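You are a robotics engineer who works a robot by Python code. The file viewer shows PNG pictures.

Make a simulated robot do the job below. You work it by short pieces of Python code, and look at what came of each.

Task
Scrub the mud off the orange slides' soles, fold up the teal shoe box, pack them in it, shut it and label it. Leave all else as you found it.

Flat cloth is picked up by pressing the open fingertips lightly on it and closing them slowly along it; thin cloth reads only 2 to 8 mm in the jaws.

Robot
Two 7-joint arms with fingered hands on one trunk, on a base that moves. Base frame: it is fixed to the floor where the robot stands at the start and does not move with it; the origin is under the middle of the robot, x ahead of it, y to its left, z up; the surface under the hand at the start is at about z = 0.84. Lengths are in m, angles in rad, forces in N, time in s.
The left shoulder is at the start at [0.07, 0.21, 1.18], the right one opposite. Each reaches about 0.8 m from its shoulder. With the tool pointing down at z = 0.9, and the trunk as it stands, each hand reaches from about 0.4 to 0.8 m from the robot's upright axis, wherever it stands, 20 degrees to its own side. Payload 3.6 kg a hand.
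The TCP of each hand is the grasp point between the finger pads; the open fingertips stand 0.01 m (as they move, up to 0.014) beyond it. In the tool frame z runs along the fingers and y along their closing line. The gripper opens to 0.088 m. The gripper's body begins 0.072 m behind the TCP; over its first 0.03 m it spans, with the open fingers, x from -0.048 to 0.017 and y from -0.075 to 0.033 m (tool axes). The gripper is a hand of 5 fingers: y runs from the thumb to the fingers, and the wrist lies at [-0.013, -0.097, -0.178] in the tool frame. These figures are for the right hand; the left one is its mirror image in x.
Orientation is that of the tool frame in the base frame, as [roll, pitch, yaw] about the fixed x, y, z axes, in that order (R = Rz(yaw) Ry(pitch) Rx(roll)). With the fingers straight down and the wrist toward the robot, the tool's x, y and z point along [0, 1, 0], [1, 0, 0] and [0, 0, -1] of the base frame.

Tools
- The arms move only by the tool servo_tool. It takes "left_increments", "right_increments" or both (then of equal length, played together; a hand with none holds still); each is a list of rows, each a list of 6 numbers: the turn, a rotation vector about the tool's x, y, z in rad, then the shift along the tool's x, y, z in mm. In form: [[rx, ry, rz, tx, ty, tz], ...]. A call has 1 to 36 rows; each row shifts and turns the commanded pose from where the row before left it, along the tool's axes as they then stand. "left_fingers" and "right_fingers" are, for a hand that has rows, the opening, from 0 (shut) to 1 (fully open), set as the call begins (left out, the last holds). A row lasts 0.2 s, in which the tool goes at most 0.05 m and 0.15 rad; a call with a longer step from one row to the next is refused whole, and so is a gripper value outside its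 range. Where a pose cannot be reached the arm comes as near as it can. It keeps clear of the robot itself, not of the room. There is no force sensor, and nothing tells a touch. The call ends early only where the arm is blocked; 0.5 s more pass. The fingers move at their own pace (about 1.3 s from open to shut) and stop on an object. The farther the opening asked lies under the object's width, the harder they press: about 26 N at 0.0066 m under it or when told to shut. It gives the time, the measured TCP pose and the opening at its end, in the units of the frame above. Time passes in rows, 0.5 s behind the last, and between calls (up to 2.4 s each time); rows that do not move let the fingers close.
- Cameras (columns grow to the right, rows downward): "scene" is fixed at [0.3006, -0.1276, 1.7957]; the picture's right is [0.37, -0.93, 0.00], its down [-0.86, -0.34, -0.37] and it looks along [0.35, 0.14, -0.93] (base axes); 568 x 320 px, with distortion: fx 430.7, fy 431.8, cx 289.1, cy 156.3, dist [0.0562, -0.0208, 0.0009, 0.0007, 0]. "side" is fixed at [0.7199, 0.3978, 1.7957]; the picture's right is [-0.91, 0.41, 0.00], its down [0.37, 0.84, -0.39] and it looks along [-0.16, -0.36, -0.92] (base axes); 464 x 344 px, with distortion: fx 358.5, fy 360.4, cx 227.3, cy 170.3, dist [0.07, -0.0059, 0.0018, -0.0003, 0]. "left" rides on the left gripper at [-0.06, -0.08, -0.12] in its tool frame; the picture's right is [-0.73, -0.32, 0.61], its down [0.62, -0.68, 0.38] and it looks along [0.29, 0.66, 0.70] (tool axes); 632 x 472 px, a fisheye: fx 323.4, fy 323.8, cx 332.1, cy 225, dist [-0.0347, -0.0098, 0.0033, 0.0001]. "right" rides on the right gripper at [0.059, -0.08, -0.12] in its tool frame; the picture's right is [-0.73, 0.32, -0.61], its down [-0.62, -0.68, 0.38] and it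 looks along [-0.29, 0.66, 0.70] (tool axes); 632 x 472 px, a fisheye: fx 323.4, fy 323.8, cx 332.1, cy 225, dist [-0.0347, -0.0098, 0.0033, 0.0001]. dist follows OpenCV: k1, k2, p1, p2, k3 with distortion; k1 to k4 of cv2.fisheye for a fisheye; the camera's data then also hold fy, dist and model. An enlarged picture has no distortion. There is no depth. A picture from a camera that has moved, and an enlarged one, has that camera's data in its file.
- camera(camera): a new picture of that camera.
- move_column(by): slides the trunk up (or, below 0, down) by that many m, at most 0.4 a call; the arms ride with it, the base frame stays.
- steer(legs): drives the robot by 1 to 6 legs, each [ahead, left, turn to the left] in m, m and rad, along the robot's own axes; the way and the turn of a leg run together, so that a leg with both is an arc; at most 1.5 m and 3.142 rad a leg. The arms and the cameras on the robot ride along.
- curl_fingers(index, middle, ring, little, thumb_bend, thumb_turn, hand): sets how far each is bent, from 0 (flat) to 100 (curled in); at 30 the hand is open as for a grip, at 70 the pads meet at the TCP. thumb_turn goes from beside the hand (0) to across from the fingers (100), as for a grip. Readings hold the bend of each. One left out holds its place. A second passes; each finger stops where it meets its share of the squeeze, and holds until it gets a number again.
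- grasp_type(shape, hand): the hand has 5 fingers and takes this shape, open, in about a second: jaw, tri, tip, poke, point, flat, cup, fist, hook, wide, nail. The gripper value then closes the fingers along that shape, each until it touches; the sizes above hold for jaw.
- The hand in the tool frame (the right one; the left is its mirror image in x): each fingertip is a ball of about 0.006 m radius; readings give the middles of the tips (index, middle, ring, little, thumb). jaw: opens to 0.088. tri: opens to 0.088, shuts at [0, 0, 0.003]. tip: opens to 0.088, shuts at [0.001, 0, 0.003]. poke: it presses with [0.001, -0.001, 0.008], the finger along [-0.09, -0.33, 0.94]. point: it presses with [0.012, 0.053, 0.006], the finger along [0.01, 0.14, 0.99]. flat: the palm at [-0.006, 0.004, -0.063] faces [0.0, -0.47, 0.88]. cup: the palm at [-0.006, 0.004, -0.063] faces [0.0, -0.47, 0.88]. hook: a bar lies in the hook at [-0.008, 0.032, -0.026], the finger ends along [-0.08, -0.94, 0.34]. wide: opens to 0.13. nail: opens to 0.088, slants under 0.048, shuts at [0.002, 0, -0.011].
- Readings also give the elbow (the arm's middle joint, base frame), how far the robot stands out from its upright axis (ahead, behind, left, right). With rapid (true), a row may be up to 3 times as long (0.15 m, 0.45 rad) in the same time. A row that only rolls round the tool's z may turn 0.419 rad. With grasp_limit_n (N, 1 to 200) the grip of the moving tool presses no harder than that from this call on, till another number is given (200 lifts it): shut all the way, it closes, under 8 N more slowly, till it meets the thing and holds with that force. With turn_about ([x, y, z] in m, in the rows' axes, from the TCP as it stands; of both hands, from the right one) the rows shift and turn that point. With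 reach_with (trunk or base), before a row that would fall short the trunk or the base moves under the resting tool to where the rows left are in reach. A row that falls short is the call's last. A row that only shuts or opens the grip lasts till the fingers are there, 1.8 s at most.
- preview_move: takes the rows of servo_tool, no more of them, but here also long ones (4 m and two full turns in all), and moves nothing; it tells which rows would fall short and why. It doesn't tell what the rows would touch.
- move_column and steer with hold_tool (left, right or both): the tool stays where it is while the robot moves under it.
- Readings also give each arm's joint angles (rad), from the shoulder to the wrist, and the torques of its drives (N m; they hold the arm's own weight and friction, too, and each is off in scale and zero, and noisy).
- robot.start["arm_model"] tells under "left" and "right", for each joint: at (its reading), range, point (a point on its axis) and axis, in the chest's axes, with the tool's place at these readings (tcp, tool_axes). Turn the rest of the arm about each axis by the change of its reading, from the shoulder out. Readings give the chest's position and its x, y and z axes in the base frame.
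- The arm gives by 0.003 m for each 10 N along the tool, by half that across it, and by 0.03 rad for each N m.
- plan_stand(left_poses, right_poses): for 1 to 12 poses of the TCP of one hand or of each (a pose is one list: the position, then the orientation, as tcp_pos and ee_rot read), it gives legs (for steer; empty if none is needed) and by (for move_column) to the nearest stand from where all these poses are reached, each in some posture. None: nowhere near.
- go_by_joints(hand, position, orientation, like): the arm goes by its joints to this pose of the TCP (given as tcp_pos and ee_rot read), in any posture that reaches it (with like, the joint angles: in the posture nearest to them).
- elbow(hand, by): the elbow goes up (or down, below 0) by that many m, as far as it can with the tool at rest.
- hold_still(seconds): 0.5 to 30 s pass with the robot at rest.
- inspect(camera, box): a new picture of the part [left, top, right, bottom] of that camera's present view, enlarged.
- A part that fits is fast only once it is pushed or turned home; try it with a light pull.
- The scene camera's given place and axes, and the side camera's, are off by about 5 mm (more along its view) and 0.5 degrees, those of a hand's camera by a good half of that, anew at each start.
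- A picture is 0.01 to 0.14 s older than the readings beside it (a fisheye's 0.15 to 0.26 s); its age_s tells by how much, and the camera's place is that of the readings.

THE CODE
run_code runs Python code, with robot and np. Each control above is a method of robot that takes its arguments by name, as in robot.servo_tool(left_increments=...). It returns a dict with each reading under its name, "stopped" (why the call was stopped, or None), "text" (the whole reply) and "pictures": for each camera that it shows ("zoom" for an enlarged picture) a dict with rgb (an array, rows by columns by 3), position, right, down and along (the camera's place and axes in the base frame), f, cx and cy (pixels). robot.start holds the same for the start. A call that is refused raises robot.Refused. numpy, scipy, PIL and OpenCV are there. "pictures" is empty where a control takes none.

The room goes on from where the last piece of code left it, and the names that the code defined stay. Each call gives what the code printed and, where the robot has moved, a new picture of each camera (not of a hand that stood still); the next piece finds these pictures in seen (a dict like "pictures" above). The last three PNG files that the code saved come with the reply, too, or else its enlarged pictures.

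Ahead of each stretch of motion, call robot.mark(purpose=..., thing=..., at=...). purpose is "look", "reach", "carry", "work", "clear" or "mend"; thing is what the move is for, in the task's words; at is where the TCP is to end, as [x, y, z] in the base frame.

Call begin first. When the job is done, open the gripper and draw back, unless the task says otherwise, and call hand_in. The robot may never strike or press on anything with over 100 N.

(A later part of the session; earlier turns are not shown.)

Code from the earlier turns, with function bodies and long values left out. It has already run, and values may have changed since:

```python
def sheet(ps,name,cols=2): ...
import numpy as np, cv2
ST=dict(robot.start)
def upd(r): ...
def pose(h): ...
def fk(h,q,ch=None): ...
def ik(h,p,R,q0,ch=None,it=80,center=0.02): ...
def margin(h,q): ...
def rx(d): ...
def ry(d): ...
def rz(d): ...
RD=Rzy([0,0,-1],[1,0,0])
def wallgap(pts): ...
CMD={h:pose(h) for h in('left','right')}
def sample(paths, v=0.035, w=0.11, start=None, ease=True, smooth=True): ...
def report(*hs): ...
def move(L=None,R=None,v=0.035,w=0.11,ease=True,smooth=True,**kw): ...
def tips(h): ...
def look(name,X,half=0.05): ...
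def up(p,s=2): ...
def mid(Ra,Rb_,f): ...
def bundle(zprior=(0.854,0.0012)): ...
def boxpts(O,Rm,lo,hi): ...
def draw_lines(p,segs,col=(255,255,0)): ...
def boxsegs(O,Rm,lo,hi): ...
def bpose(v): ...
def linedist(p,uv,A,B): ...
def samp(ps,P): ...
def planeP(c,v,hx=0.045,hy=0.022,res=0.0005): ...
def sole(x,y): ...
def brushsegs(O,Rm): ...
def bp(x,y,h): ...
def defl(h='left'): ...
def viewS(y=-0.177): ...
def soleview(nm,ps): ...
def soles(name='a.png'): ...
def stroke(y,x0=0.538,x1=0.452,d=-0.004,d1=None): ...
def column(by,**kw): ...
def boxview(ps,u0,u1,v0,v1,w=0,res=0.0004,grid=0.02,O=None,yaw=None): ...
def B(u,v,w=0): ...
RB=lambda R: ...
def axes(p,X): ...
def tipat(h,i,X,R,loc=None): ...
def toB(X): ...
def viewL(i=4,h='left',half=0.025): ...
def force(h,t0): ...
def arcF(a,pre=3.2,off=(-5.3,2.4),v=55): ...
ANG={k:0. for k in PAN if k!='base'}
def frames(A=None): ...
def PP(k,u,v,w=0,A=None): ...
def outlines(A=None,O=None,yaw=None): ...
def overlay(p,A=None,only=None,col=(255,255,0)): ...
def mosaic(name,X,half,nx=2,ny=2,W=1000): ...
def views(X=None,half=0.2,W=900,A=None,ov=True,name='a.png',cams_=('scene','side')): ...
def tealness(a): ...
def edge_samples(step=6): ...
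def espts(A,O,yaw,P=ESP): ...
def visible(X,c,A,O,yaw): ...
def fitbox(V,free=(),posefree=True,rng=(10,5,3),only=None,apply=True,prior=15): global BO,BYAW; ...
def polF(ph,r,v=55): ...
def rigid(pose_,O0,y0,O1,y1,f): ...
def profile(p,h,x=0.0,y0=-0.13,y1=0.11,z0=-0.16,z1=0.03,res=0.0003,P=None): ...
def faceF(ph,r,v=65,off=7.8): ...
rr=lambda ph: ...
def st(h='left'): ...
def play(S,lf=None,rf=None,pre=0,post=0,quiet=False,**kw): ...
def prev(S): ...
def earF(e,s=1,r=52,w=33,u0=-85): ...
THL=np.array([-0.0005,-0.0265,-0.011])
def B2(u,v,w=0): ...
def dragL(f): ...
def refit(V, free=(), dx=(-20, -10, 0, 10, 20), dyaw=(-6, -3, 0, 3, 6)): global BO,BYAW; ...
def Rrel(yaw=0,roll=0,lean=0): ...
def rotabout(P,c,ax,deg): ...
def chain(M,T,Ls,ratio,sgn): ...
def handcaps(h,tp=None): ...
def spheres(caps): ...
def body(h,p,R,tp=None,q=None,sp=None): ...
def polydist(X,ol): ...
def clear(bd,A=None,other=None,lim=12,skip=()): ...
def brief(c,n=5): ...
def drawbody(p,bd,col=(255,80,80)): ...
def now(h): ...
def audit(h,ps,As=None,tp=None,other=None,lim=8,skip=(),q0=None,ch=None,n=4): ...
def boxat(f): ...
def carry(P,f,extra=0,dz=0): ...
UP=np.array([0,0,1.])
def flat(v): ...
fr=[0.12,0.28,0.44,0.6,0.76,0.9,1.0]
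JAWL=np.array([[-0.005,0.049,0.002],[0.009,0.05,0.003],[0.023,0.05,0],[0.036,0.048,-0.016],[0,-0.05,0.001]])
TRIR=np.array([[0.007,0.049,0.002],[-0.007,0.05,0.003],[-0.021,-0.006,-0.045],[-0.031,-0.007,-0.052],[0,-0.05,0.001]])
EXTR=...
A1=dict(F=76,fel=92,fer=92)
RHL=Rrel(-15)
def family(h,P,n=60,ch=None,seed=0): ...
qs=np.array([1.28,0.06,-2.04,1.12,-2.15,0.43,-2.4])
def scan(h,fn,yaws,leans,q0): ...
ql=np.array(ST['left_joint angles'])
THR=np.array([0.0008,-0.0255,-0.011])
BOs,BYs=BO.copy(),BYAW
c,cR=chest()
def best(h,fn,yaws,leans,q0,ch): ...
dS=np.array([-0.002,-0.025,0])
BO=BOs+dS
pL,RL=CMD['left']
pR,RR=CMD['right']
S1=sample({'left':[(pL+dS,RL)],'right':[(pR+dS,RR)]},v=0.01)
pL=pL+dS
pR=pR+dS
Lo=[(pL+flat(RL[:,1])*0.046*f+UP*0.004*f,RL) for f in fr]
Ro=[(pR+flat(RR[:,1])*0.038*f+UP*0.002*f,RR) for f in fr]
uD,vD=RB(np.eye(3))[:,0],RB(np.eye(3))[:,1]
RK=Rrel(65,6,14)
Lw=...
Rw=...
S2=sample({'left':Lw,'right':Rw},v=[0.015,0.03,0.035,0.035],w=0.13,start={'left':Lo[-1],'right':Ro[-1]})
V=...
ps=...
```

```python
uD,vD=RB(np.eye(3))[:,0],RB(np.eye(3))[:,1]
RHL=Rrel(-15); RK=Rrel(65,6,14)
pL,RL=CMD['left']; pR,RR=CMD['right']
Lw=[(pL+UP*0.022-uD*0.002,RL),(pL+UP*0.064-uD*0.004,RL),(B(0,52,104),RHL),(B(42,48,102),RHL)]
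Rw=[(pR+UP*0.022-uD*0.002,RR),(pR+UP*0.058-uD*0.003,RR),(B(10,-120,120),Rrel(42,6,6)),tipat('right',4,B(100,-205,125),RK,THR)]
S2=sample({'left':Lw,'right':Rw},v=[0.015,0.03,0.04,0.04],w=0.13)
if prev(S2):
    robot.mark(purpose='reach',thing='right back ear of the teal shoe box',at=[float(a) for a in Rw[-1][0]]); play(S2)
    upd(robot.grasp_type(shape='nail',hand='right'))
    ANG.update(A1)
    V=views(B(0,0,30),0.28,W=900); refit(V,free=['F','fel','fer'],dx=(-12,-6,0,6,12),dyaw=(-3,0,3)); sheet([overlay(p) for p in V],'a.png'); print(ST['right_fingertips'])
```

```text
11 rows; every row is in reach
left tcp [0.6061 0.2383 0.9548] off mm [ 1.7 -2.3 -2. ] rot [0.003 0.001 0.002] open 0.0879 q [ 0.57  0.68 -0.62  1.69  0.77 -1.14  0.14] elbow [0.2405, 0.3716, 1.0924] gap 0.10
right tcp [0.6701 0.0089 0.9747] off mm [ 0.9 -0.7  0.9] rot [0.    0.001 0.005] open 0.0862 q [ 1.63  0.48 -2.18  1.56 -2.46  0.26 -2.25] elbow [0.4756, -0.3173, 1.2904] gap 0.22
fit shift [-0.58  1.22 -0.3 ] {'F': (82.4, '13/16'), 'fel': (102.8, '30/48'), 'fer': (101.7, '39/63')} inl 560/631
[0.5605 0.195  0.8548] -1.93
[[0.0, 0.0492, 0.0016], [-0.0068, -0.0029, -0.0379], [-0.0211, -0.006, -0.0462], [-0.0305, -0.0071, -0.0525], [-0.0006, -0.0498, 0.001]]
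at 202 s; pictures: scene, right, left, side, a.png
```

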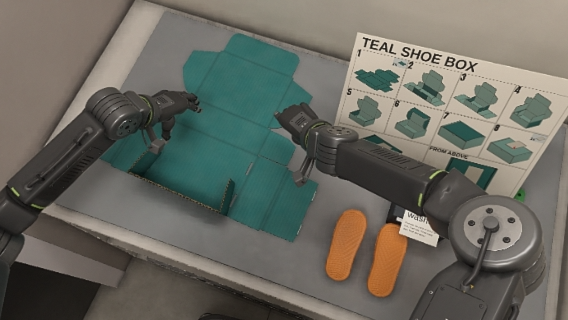

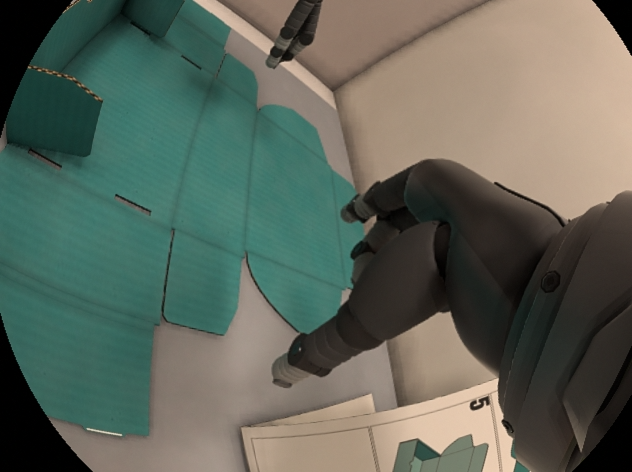

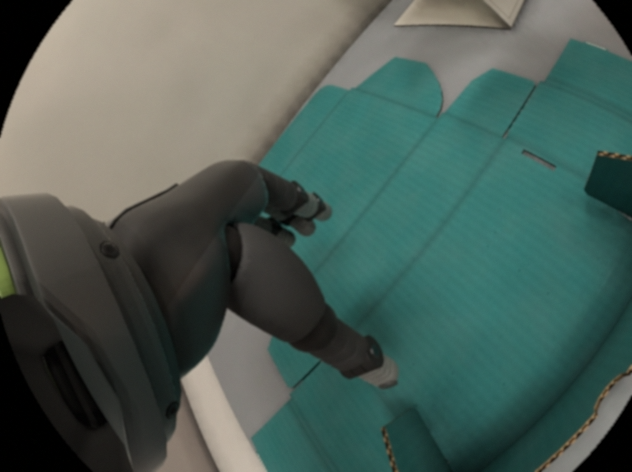

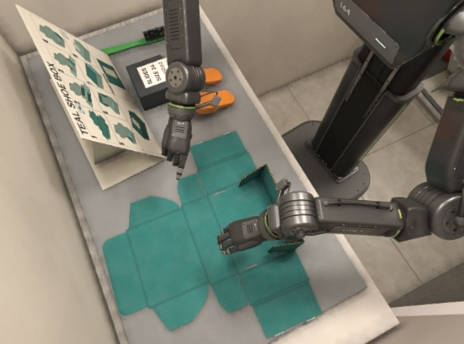

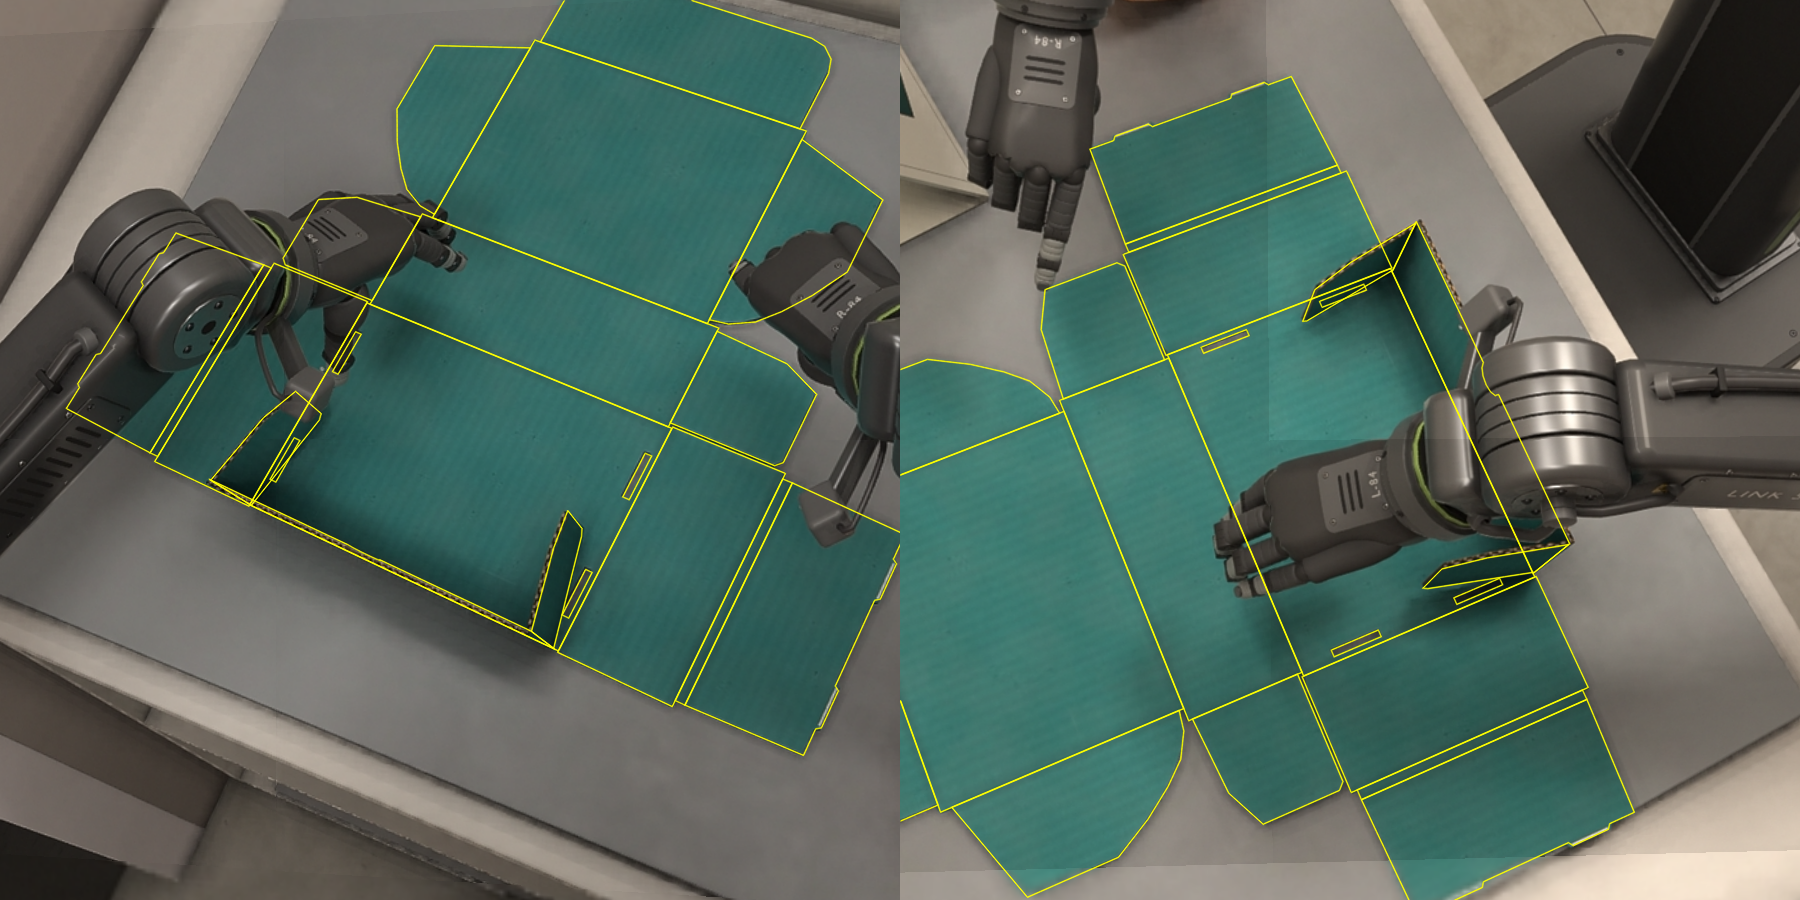

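```python
robot.mark(purpose='reach',thing='base and right back ear of the teal shoe box',at=[float(a) for a in CMD['right'][0]-UP*0.08])
print(brief(clear(body('right',pose('right')[0]-UP*0.08,pose('right')[1]),lim=40)),'|',brief(clear(body('left',pose('left')[0]-UP*0.08,pose('left')[1]),lim=40)))
column(-0.078)
CMD['left']=(CMD['left'][0]+[0.0008,-0.0015,-0.0015],CMD['left'][1]); report()
RHL=Rrel(-15); RK=Rrel(65,6,14)
Lw=[(B(42,48,12),RHL),(B(42,48,0.5),RHL)]
Rw=[tipat('right',4,B(104,-200,22),RK,THR),tipat('right',4,B(104,-196,10),RK,THR)]
robot.mark(purpose='reach',thing='base and right back ear of the teal shoe box',at=[float(a) for a in Rw[-1][0]])
move(L=Lw,R=Rw,v=[0.008,0.005],rf=0.42,post=1)
print(np.round(toB(tips('right')),1),ST['right_fingertips'],np.round(toB(tips('left')),1))
X=B(104,-188,0); pr=look('right',X,0.05); ps=look('side',X,0.06)
sheet([up(drawbody(overlay(pr),now('right')),1.4),up(overlay(ps),2)],'a.png')
```

```text
thumb3/mat:24.5 thumb3/Ir:29 thumb2/mat:39.5 | middle3/K:11.4 index3/K:11.9 thumb3/base:12.6 middle3/mat:13.4 index3/mat:13.9
left tcp [0.6061 0.2383 0.8773] off mm [ 1.7 -2.3 -1.5] rot [0.003 0.001 0.002] open 0.0879 q [ 0.57  0.67 -0.62  1.68  0.77 -1.13  0.13] elbow [0.2404, 0.3713, 1.0182] gap 0.10
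right tcp [0.6713 0.0096 0.896 ] off mm [ 2.1 -0.   0.2] rot [ 0.001 -0.002  0.001] open 0.0832 q [ 1.62  0.48 -2.18  1.56 -2.49  0.25 -2.23] elbow [0.4818, -0.3164, 1.2127] gap 0.14
left tcp [0.6061 0.2383 0.8773] off mm [ 0.9 -0.8 -0. ] rot [0.003 0.001 0.002] open 0.0879 q [ 0.57  0.67 -0.62  1.68  0.77 -1.13  0.13] elbow [0.2404, 0.3713, 1.0182] gap 0.10
right tcp [0.6713 0.0096 0.896 ] off mm [ 2.1 -0.   0.2] rot [ 0.001 -0.002  0.001] open 0.0832 q [ 1.62  0.48 -2.18  1.56 -2.49  0.25 -2.23] elbow [0.4818, -0.3164, 1.2127] gap 0.14
left tcp [0.6048 0.2415 0.8633] off mm [ 0.7 -0.1  8. ] rot [-0.001 -0.028  0.001] open 0.0815 q [ 0.54  0.67 -0.62  1.66  0.77 -1.07  0.1 ] elbow [0.2338, 0.3708, 1.0118] gap 0.10
right tcp [0.6722 0.0181 0.8612] off mm [ 0.2 -1.   2.4] rot [ 0.001 -0.002  0.   ] open 0.0364 q [ 1.48  0.44 -2.09  1.45 -2.49  0.26 -2.31] elbow [0.4778, -0.3076, 1.1713] gap 0.11
[[ 124.  -152.4   20.4]
 [ 113.  -182.7   45.5]
 [ 122.4 -192.5   53.5]
 [ 129.1 -199.    61.3]
 [ 103.8 -196.3   12.1]] [[0.0011, 0.0238, -0.0098], [-0.0071, -0.0027, -0.0398], [-0.0211, -0.006, -0.0462], [-0.0312, -0.0075, -0.0528], [0.0008, -0.0252, -0.0112]] [[88.3 29.4  7.8]
 [92.9 44.3  6.7]
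 [97.1 56.7 10.6]
 [97.5 71.6 26.2]
 [-6.9 61.6  6.6]]
at 207 s; pictures: scene, right, left, side, a.png
```

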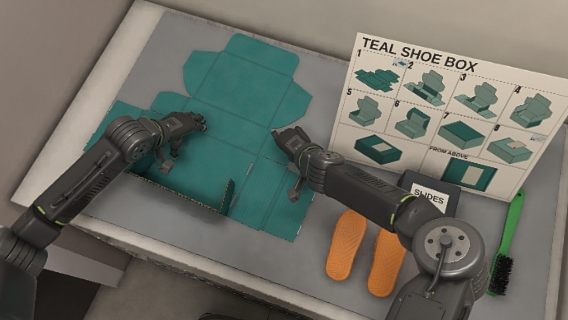

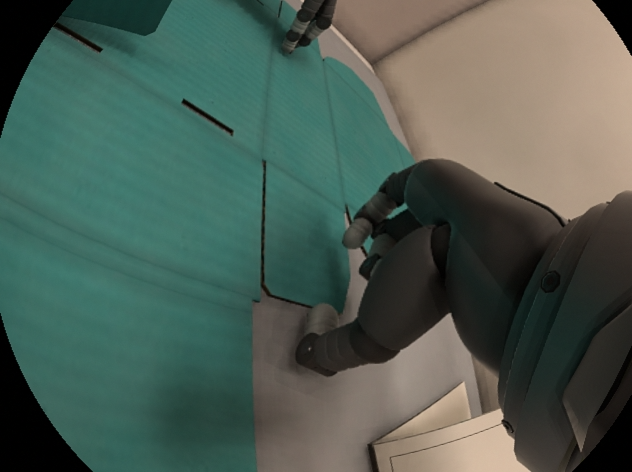

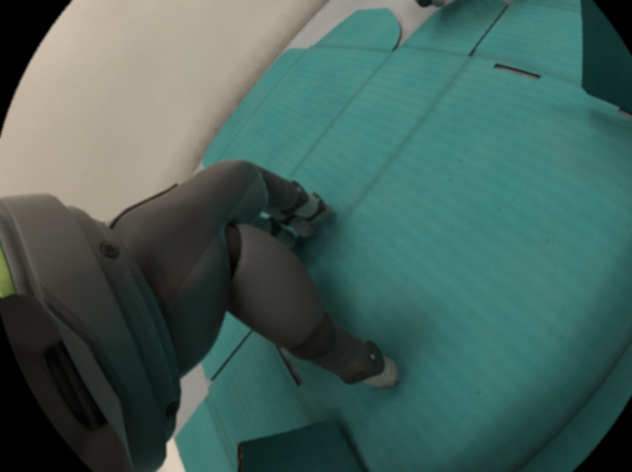

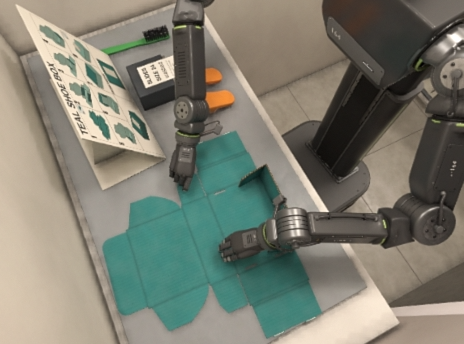

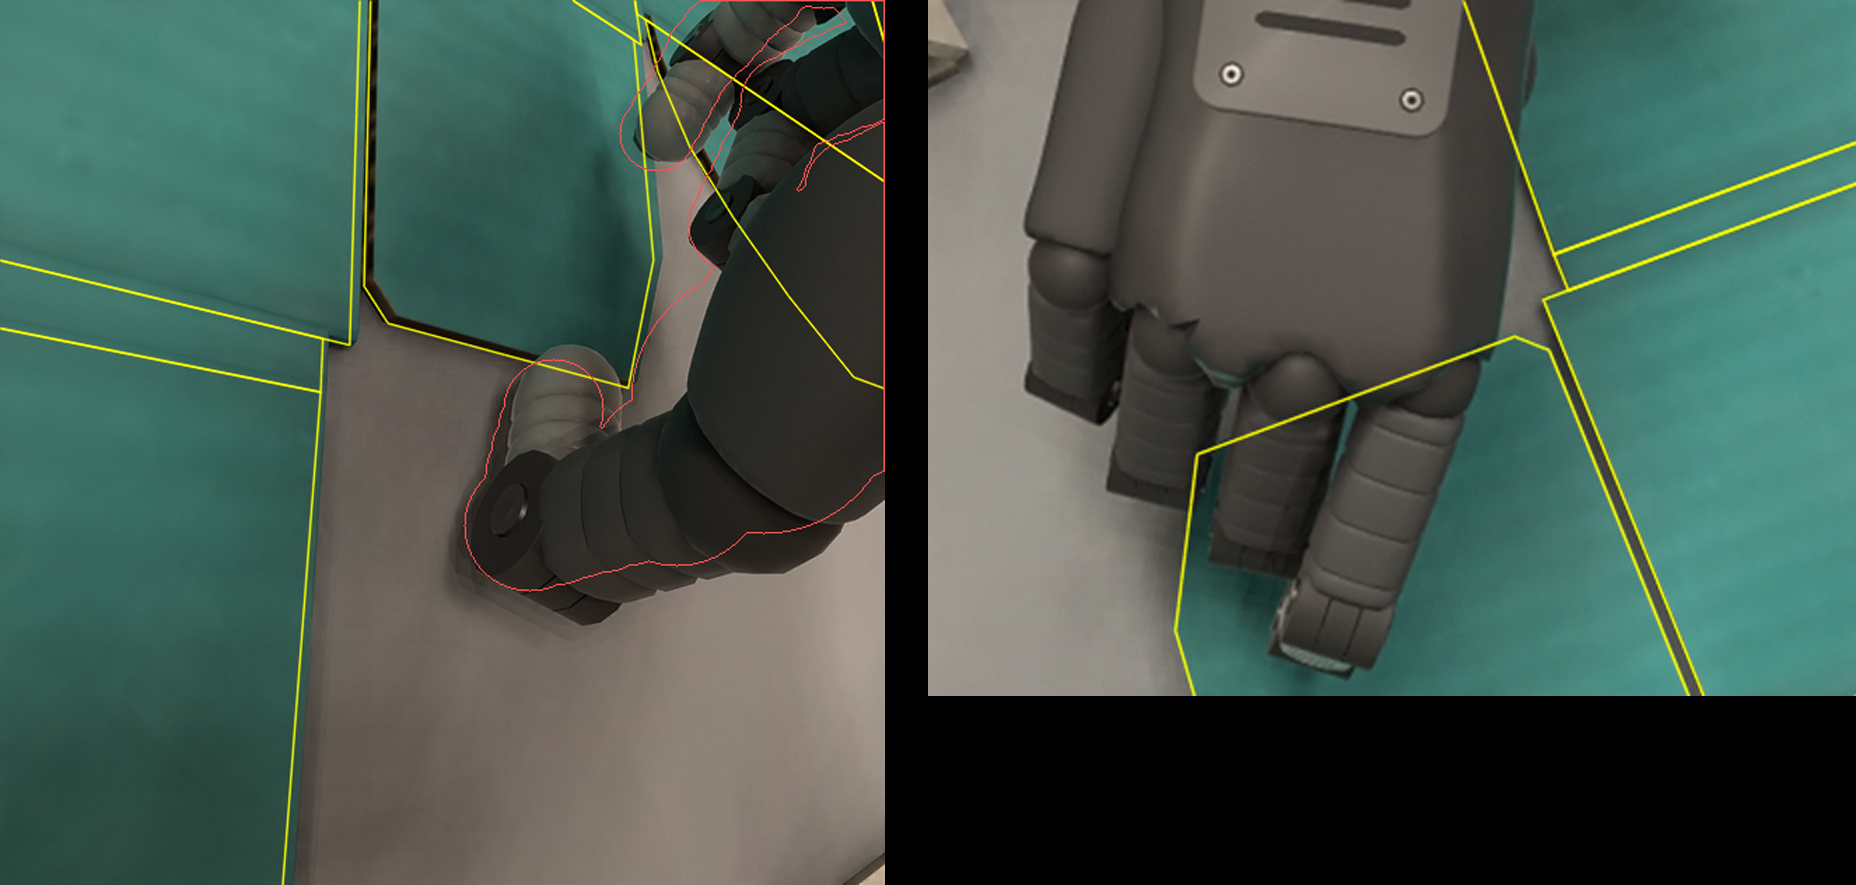

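```python
def Rt(h,yaw,tilt=0,lean=0): return RB(rz(yaw)@RD@rx(-tilt)@ry(-lean if h=='right' else lean))
HOOKR=np.array([[0.005,-0.003,-0.039],[-0.007,-0.003,-0.039],[-0.021,-0.006,-0.046],[-0.031,-0.007,-0.052],[0.0008,-0.0252,-0.0112]]); THR=HOOKR[4]
def rideK(e,s,r=75.0,u=104): 
    a=np.radians(e); return B(u,s*(110.4+r*np.cos(a)),-1.3+r*np.sin(a))
for yw,tl,ln in((55,-7,8),(60,-7,12),(65,-7,16),(55,-7,4)):
    Rk=Rt('right',yw,tl,ln); P=[tipat('right',4,rideK(e,-1),Rk,THR) for e in(3,60,120,160)]
    print(yw,tl,ln,np.round(RB(np.eye(3)).T@Rk[:,1],2)); audit('right',P,[dict(ker=e) for e in(0,57,120,165)],tp=HOOKR,other=now('left'),skip=[('thumb3','ker')])
```

```text
55 -7 8 [ 0.57  0.81 -0.12]
0 [ 119. -167.  -12.] e0.000 m0.28 [-1.8  0.6 -2.7] thumb3/mat:-1.9 thumb2/mat:3.9 index1/ker:5.3 index2/ker:5.7
1 [ 119. -129.   49.] e0.000 m0.24 [-1.7  0.7 -2.8] thumb2/ker:2.7
2 [119. -54.  49.] e0.000 m0.11 [-1.6  0.8 -2.9] thumb2/ker:3
3 [119. -21.  10.] e0.015 m0.00 [-1.6  0.7 -3. ] thumb2/ker:4.8
60 -7 12 [ 0.5   0.86 -0.12]
0 [ 118. -166.  -12.] e0.000 m0.26 [-1.8  0.5 -2.7] thumb3/mat:-1.9 thumb2/mat:3.8 index1/ker:4.7 index2/ker:5.3
1 [ 118. -128.   49.] e0.000 m0.20 [-1.7  0.6 -2.8] thumb2/ker:3.1
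2 [118. -53.  49.] e0.000 m0.06 [-1.6  0.7 -2.9] thumb2/ker:3.4
3 [118. -20.  10.] e0.021 m0.00 [-1.6  0.7 -3. ] thumb2/ker:4.9
65 -7 16 [ 0.42  0.9  -0.12]
0 [ 117. -165.  -11.] e0.000 m0.26 [-1.9  0.5 -2.7] thumb3/mat:-1.9 thumb2/mat:3.7 index1/ker:4 index2/ker:4.8
1 [ 117. -128.   50.] e0.000 m0.18 [-1.8  0.6 -2.8] thumb2/ker:3.4
2 [117. -53.  50.] e0.000 m0.02 [-1.6  0.6 -3. ] thumb2/ker:3.9
3 [117. -20.  10.] e0.024 m0.00 [-1.6  0.6 -3. ] thumb2/ker:5
55 -7 4 [ 0.57  0.81 -0.12]
0 [ 118. -166.  -12.] e0.000 m0.16 [-1.7  0.5 -2.8] thumb3/mat:-1.9 thumb2/mat:3.9 index1/ker:5.8 index2/ker:6.1
1 [ 118. -129.   49.] e0.000 m0.16 [-1.7  0.7 -2.8] thumb2/ker:2.9
2 [118. -54.  49.] e0.000 m0.04 [-1.6  0.8 -3. ] thumb2/ker:3.2
3 [118. -21.  10.] e0.026 m0.00 [-1.6  0.7 -3. ] thumb2/ker:4.9
at 207 s; pictures: none, as the robot has not moved
```

```python
robot.mark(purpose='reach',thing='right back ear of the teal shoe box',at=[float(a) for a in B(118,-167,0)])
upd(robot.curl_fingers(index=93,hand='right')); THR=np.array(ST['right_fingertips'][4]); print(ST['right_bend'],ST['right_fingertips'])
Rk=Rt('right',55,-6,8); t0=np.array(ST['right_joint torques'])
P=[tipat('right',4,B(104,-195.5,7),Rk,THR),tipat('right',4,B(104,-194,1.4),Rk,THR),tipat('right',4,B(104,-190,1.4),Rk,THR),tipat('right',4,B(104,-185.8,1.4),Rk,THR)]
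move(R=P,v=[0.01,0.004,0.004,0.004],w=0.1,smooth=False,ease=False,post=1)
print(np.round(toB(tips('right'))[4],1),ST['right_fingertips'][4],ST['right_bend'],np.round(np.array(ST['right_joint torques'])-t0,2))
X=B(104,-188,0); pr=look('right',X,0.04)
sheet([up(overlay(pr),1.4)],'a.png')
```

```text
[89.0, 93.0, 95.0, 96.0, 41.0, 100.0] [[0.0041, -0.0079, -0.032], [-0.0071, -0.0027, -0.0398], [-0.0211, -0.006, -0.0462], [-0.0312, -0.0075, -0.0528], [0.0008, -0.0252, -0.0112]]
right tcp [0.675  0.0225 0.8457] off mm [ 1.1 -1.5  3.6] rot [-0.006  0.     0.007] open 0.0158 q [ 1.55  0.22 -2.18  1.24 -1.8   0.52 -2.69] elbow [0.4863, -0.244, 1.191] gap 0.13
[ 105.3 -189.6    4.5] [-0.0012, -0.0271, -0.0106] [93.0, 93.0, 95.0, 96.0, 39.0, 100.0] [-0.83 -2.16  0.87 -0.59  0.18 -1.08  0.17]
at 211 s; pictures: scene, right, side, a.png
```

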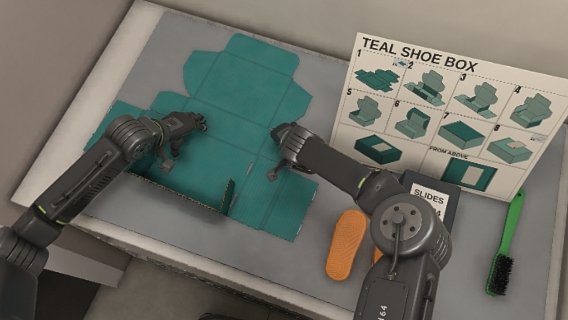

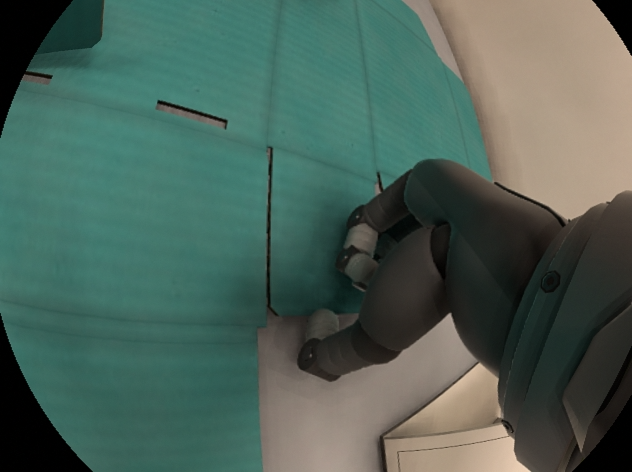

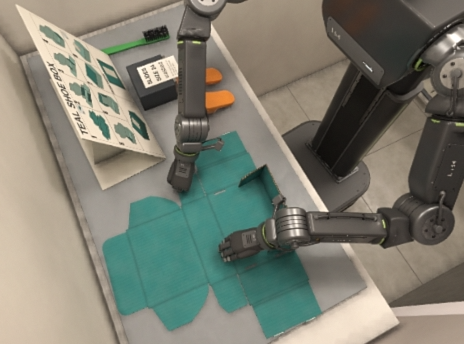

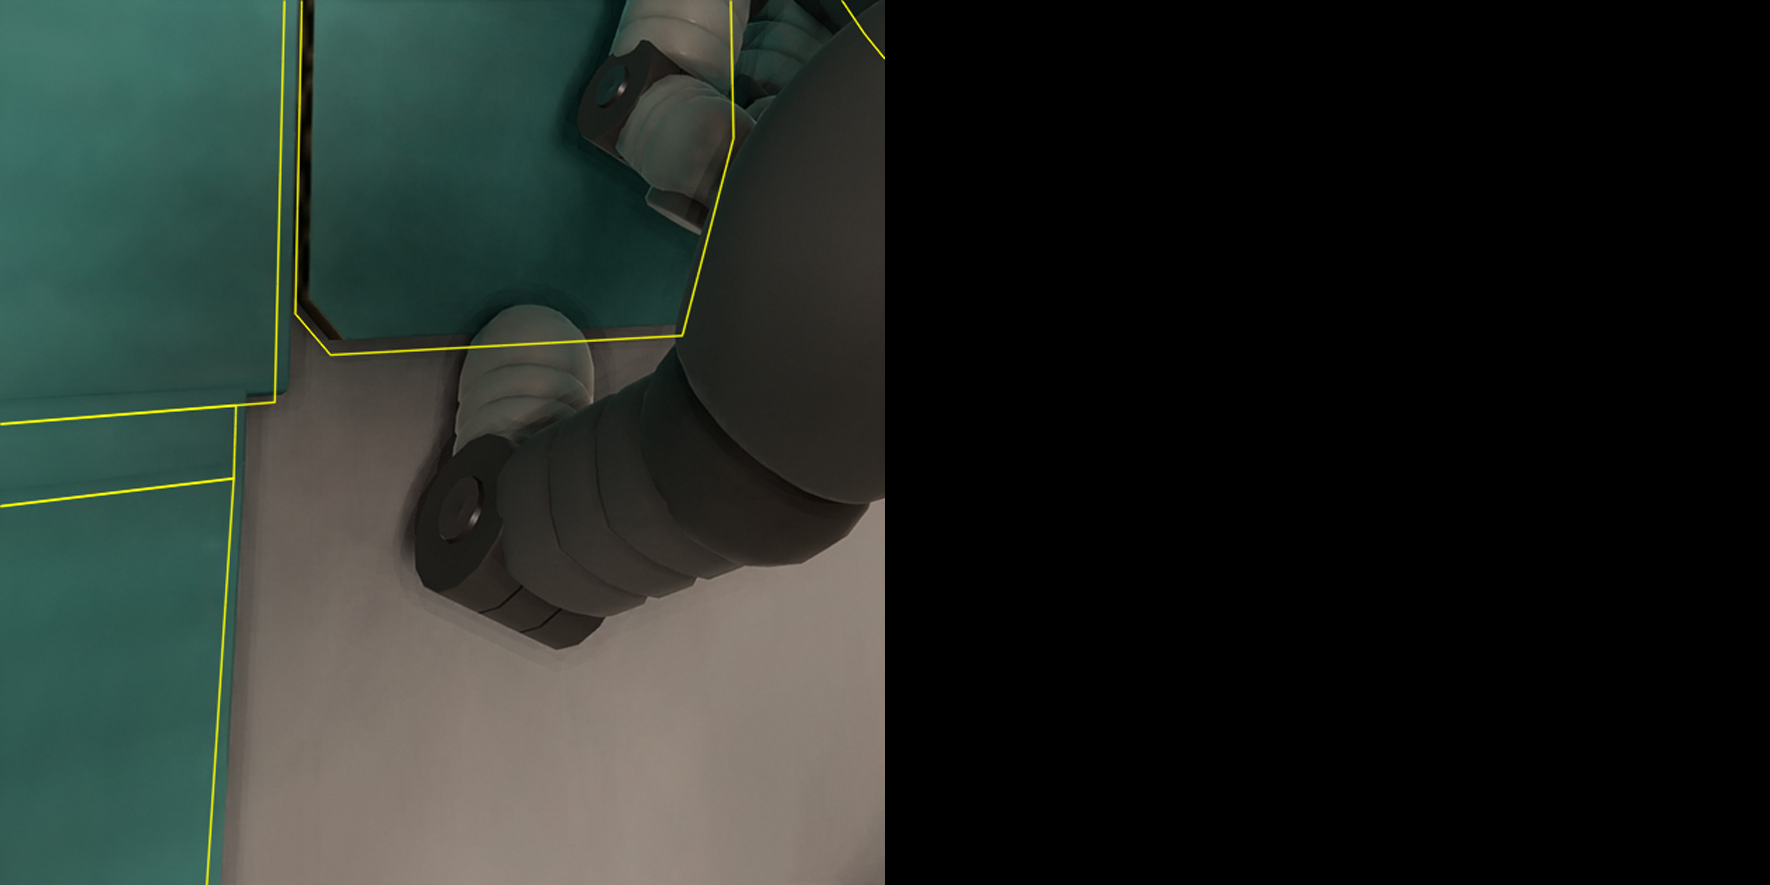

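```python
X=B(110,-172,8); ps=[look('left',X,0.045),look('side',X,0.06),look('scene',X,0.06)]
sheet([up(ps[0],1.4),up(drawbody(overlay(ps[0]),now('right')),1.4),up(ps[1],2),up(ps[2],1.6)],'a.png',cols=2)
```

```text
at 214 s; pictures: a.png
```

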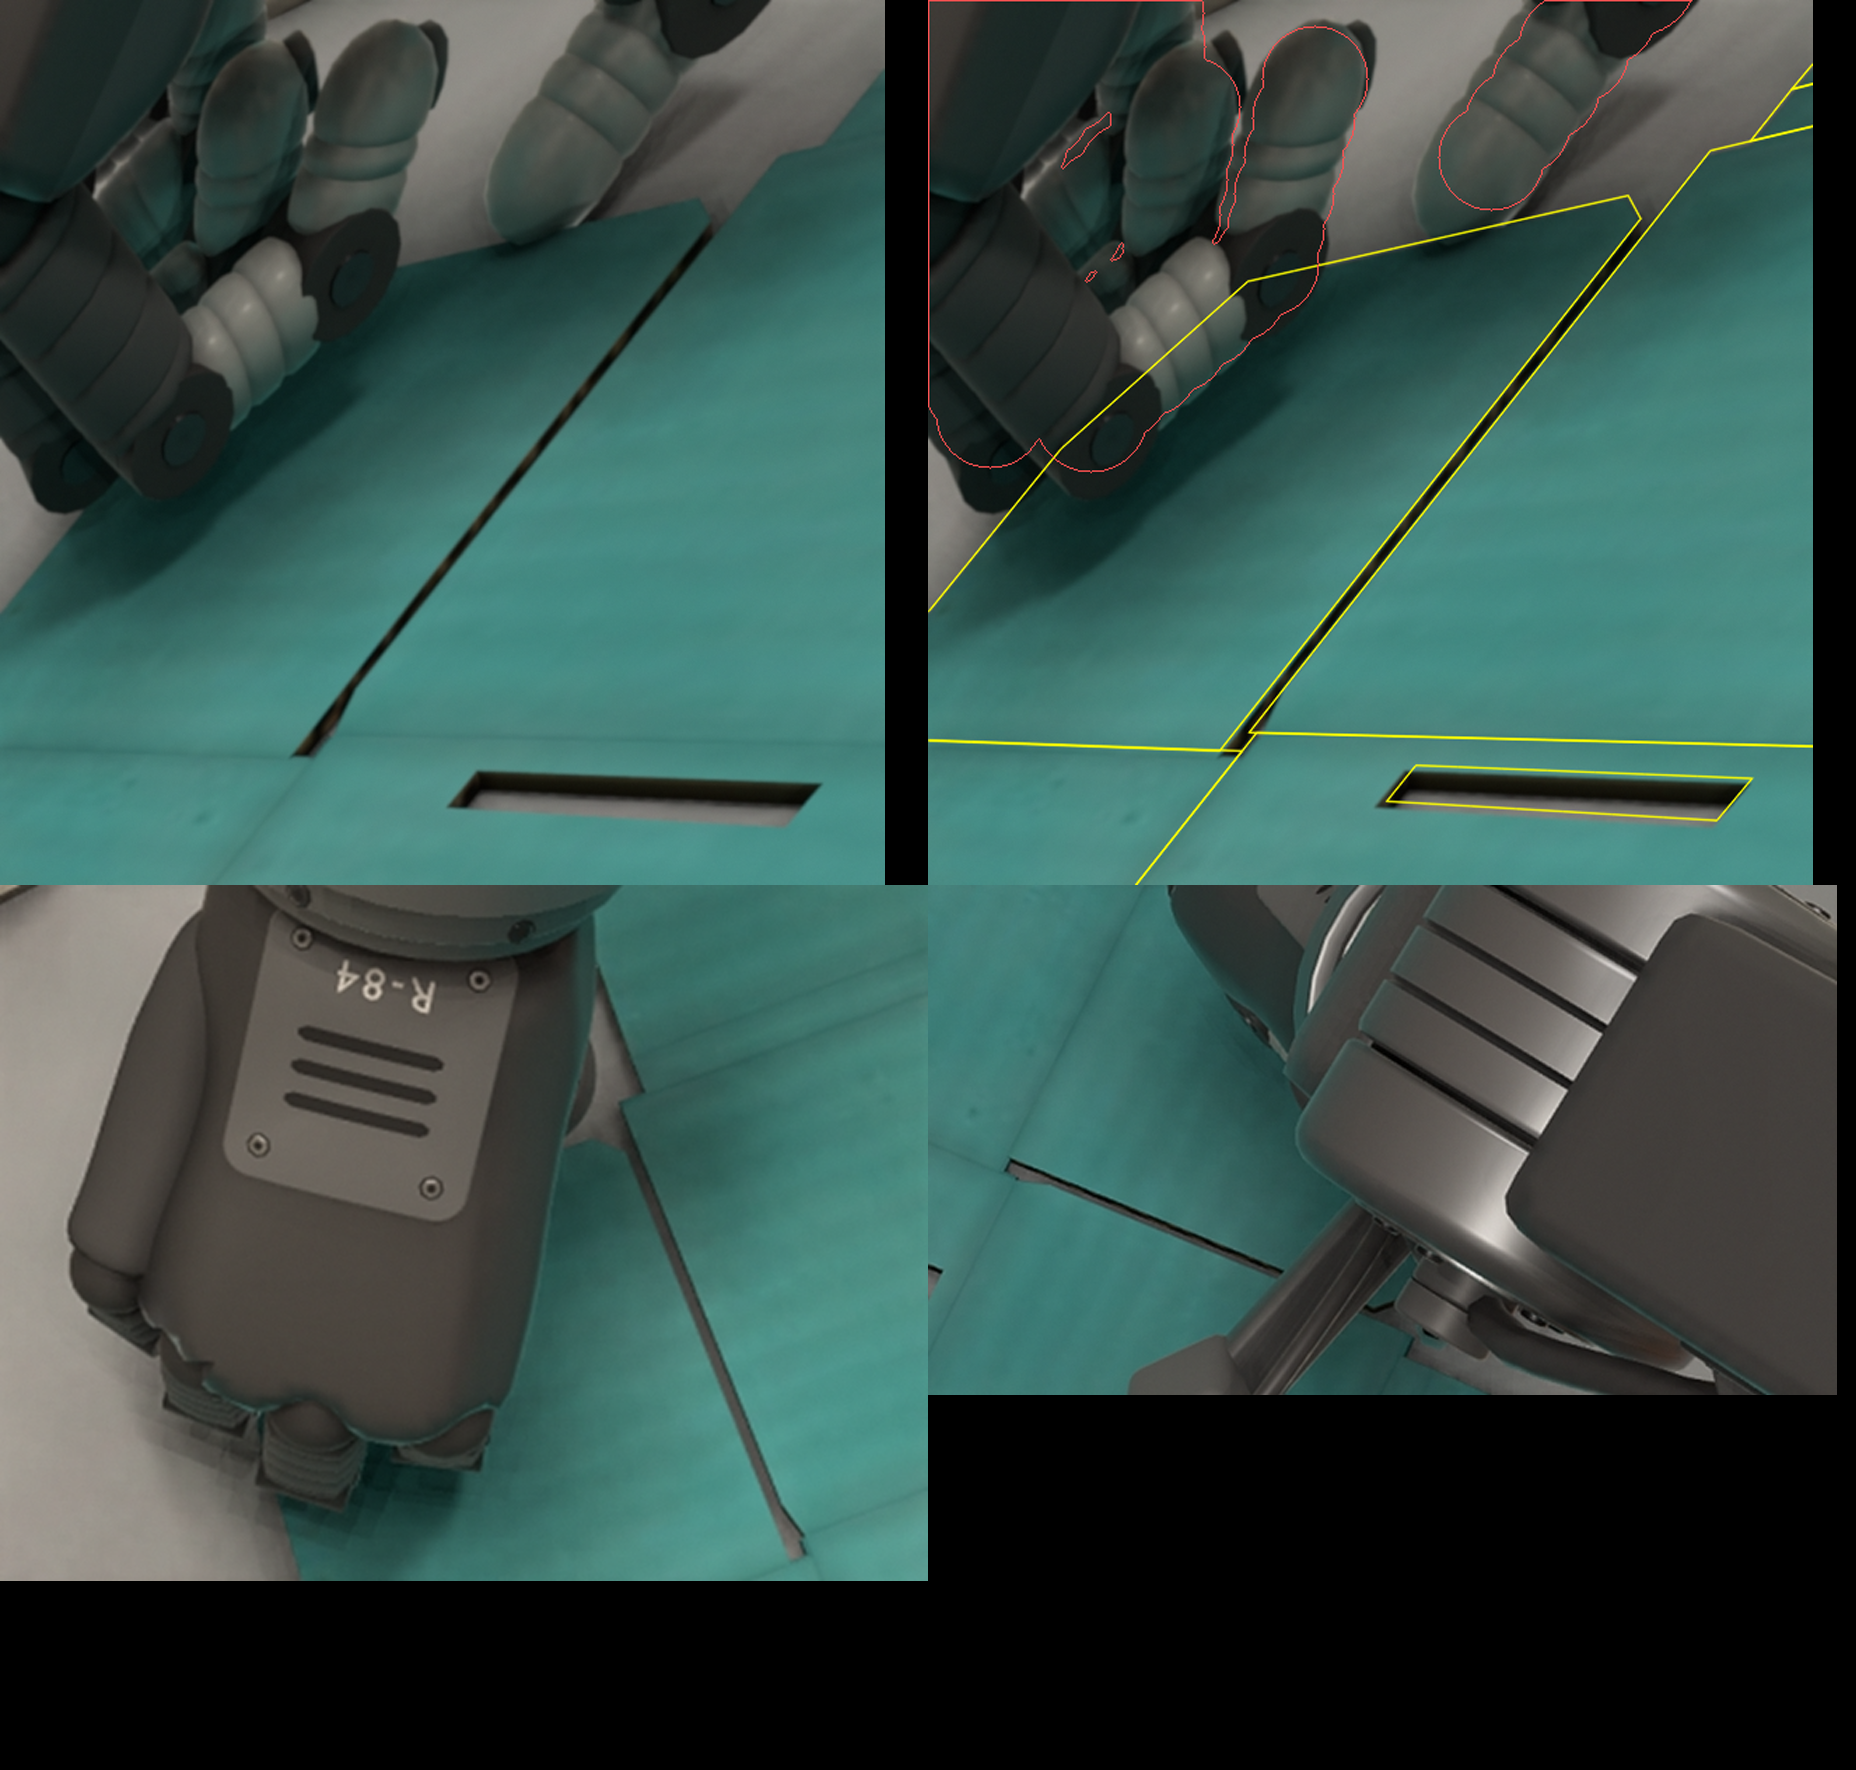

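```python
def RkAt(e): f=np.clip(e/150,0,1); return Rt('right',55-10*f,-6+10*f,8)
P=[tipat('right',4,rideK(e,-1,74.2),RkAt(e),THR) for e in(2,6,12,20,29,38,47,56)]
robot.mark(purpose='work',thing='right back ear of the teal shoe box',at=[float(a) for a in P[-1][0]])
play({'right':P},post=0)
x=toB(tips('right'))[4]; print(np.round(x,1),'r %.1f e %.1f'%(np.hypot(-x[1]-110.4,x[2]+1.3),np.degrees(np.arctan2(x[2]+1.3,-x[1]-110.4))),ST['right_fingertips'][4],np.round(np.array(ST['right_joint torques'])-t0,2))
ANG['ker']=52
ps=[look('left',tips('right')[4],0.06),look('right',tips('right')[4],0.05)]
sheet([up(overlay(p),1.4) for p in ps],'a.png')
```

```text
right tcp [0.6786 0.0566 0.9069] off mm [ 1.9 -0.9  4.4] rot [-0.006  0.002  0.006] open 0.0156 q [ 1.65  0.2  -2.13  1.32 -1.87  0.59 -2.5 ] elbow [0.4886, -0.2313, 1.22] gap 0.18
[ 106.2 -155.8   64.9] r 80.3 e 55.6 [-0.002, -0.0276, -0.0114] [-1.06 -2.38  0.14 -0.44  0.06 -0.88  0.15]
at 217 s; pictures: scene, right, side, a.png
```

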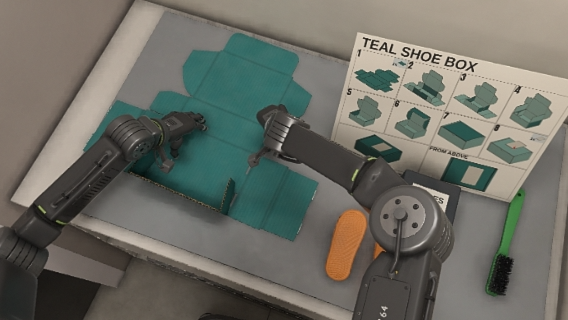

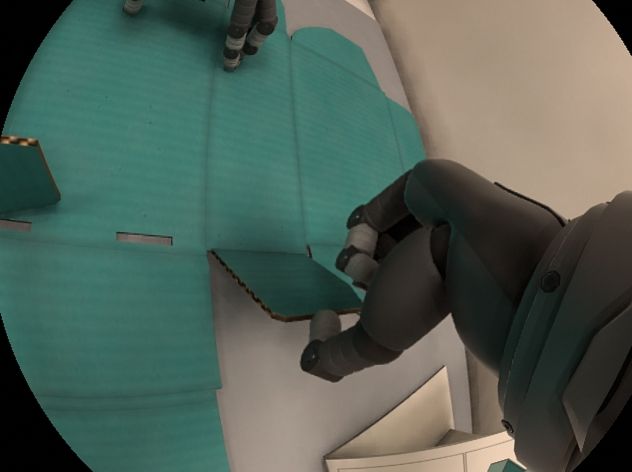

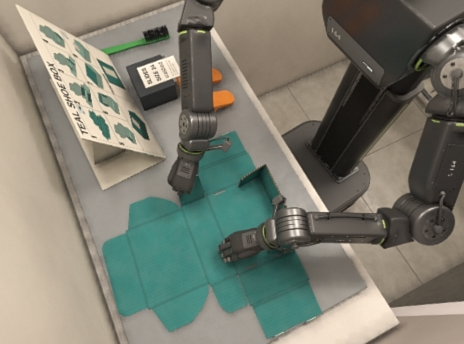

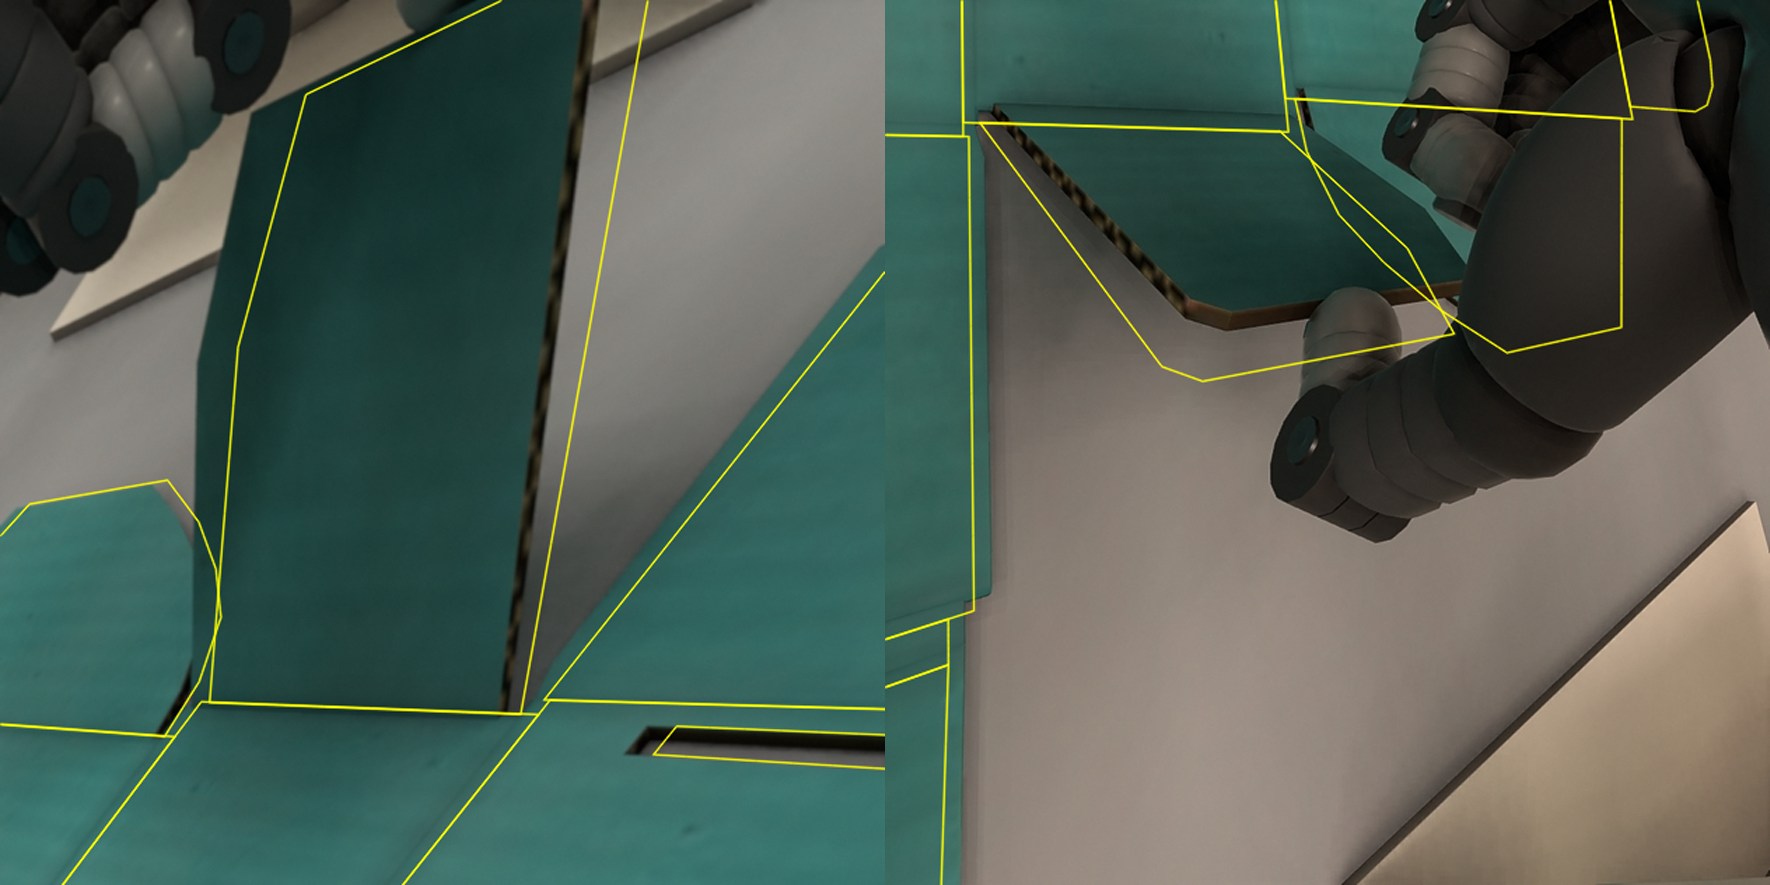

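```python
BO=BO+[0.0015,0.0005,0]
es=[66,77,88,99,110,121,131,141,150,157,159.5]; rs=[74.5]*5+[74.2,73.5,72.5,71.5,71,71]
P=[tipat('right',4,rideK(e,-1,r,u=103),RkAt(e),THR) for e,r in zip(es,rs)]
if prev({'right':P}):
    robot.mark(purpose='work',thing='right back ear of the teal shoe box',at=[float(a) for a in P[-1][0]])
    play({'right':P})
    x=toB(tips('right'))[4]; print(np.round(x,1),'r %.1f e %.1f'%(np.hypot(-x[1]-110.4,x[2]+1.3),np.degrees(np.arctan2(x[2]+1.3,-x[1]-110.4))),ST['right_fingertips'][4],np.round(np.array(ST['right_joint torques'])-t0,2))
    ANG['ker']=163
    ps=[look('left',tips('right')[4],0.07),look('right',tips('right')[4],0.06)]
    fitbox(ps,free=['ker'],rng=(6,3,2),posefree=False)
    sheet([up(overlay(p),1.4) for p in ps],'a.png')
```

```text
11 rows; every row is in reach
right tcp [0.6843 0.1651 0.8696] off mm [0.8 0.4 0.9] rot [-0.001  0.     0.002] open 0.0145 q [ 1.38 -0.1  -1.92  0.9  -2.15  0.66 -2.37] elbow [0.4636, -0.1422, 1.1474] gap 0.13
[103.8 -42.7  23.6] r 72.1 e 159.8 [0.0007, -0.0247, -0.0107] [ 0.97 -0.29 -1.24  0.27 -0.2   0.25  0.08]
fit shift [0. 0. 0.] {'ker': (165.1, '29/49')} inl 53/122
at 223 s; pictures: scene, right, side, a.png
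```

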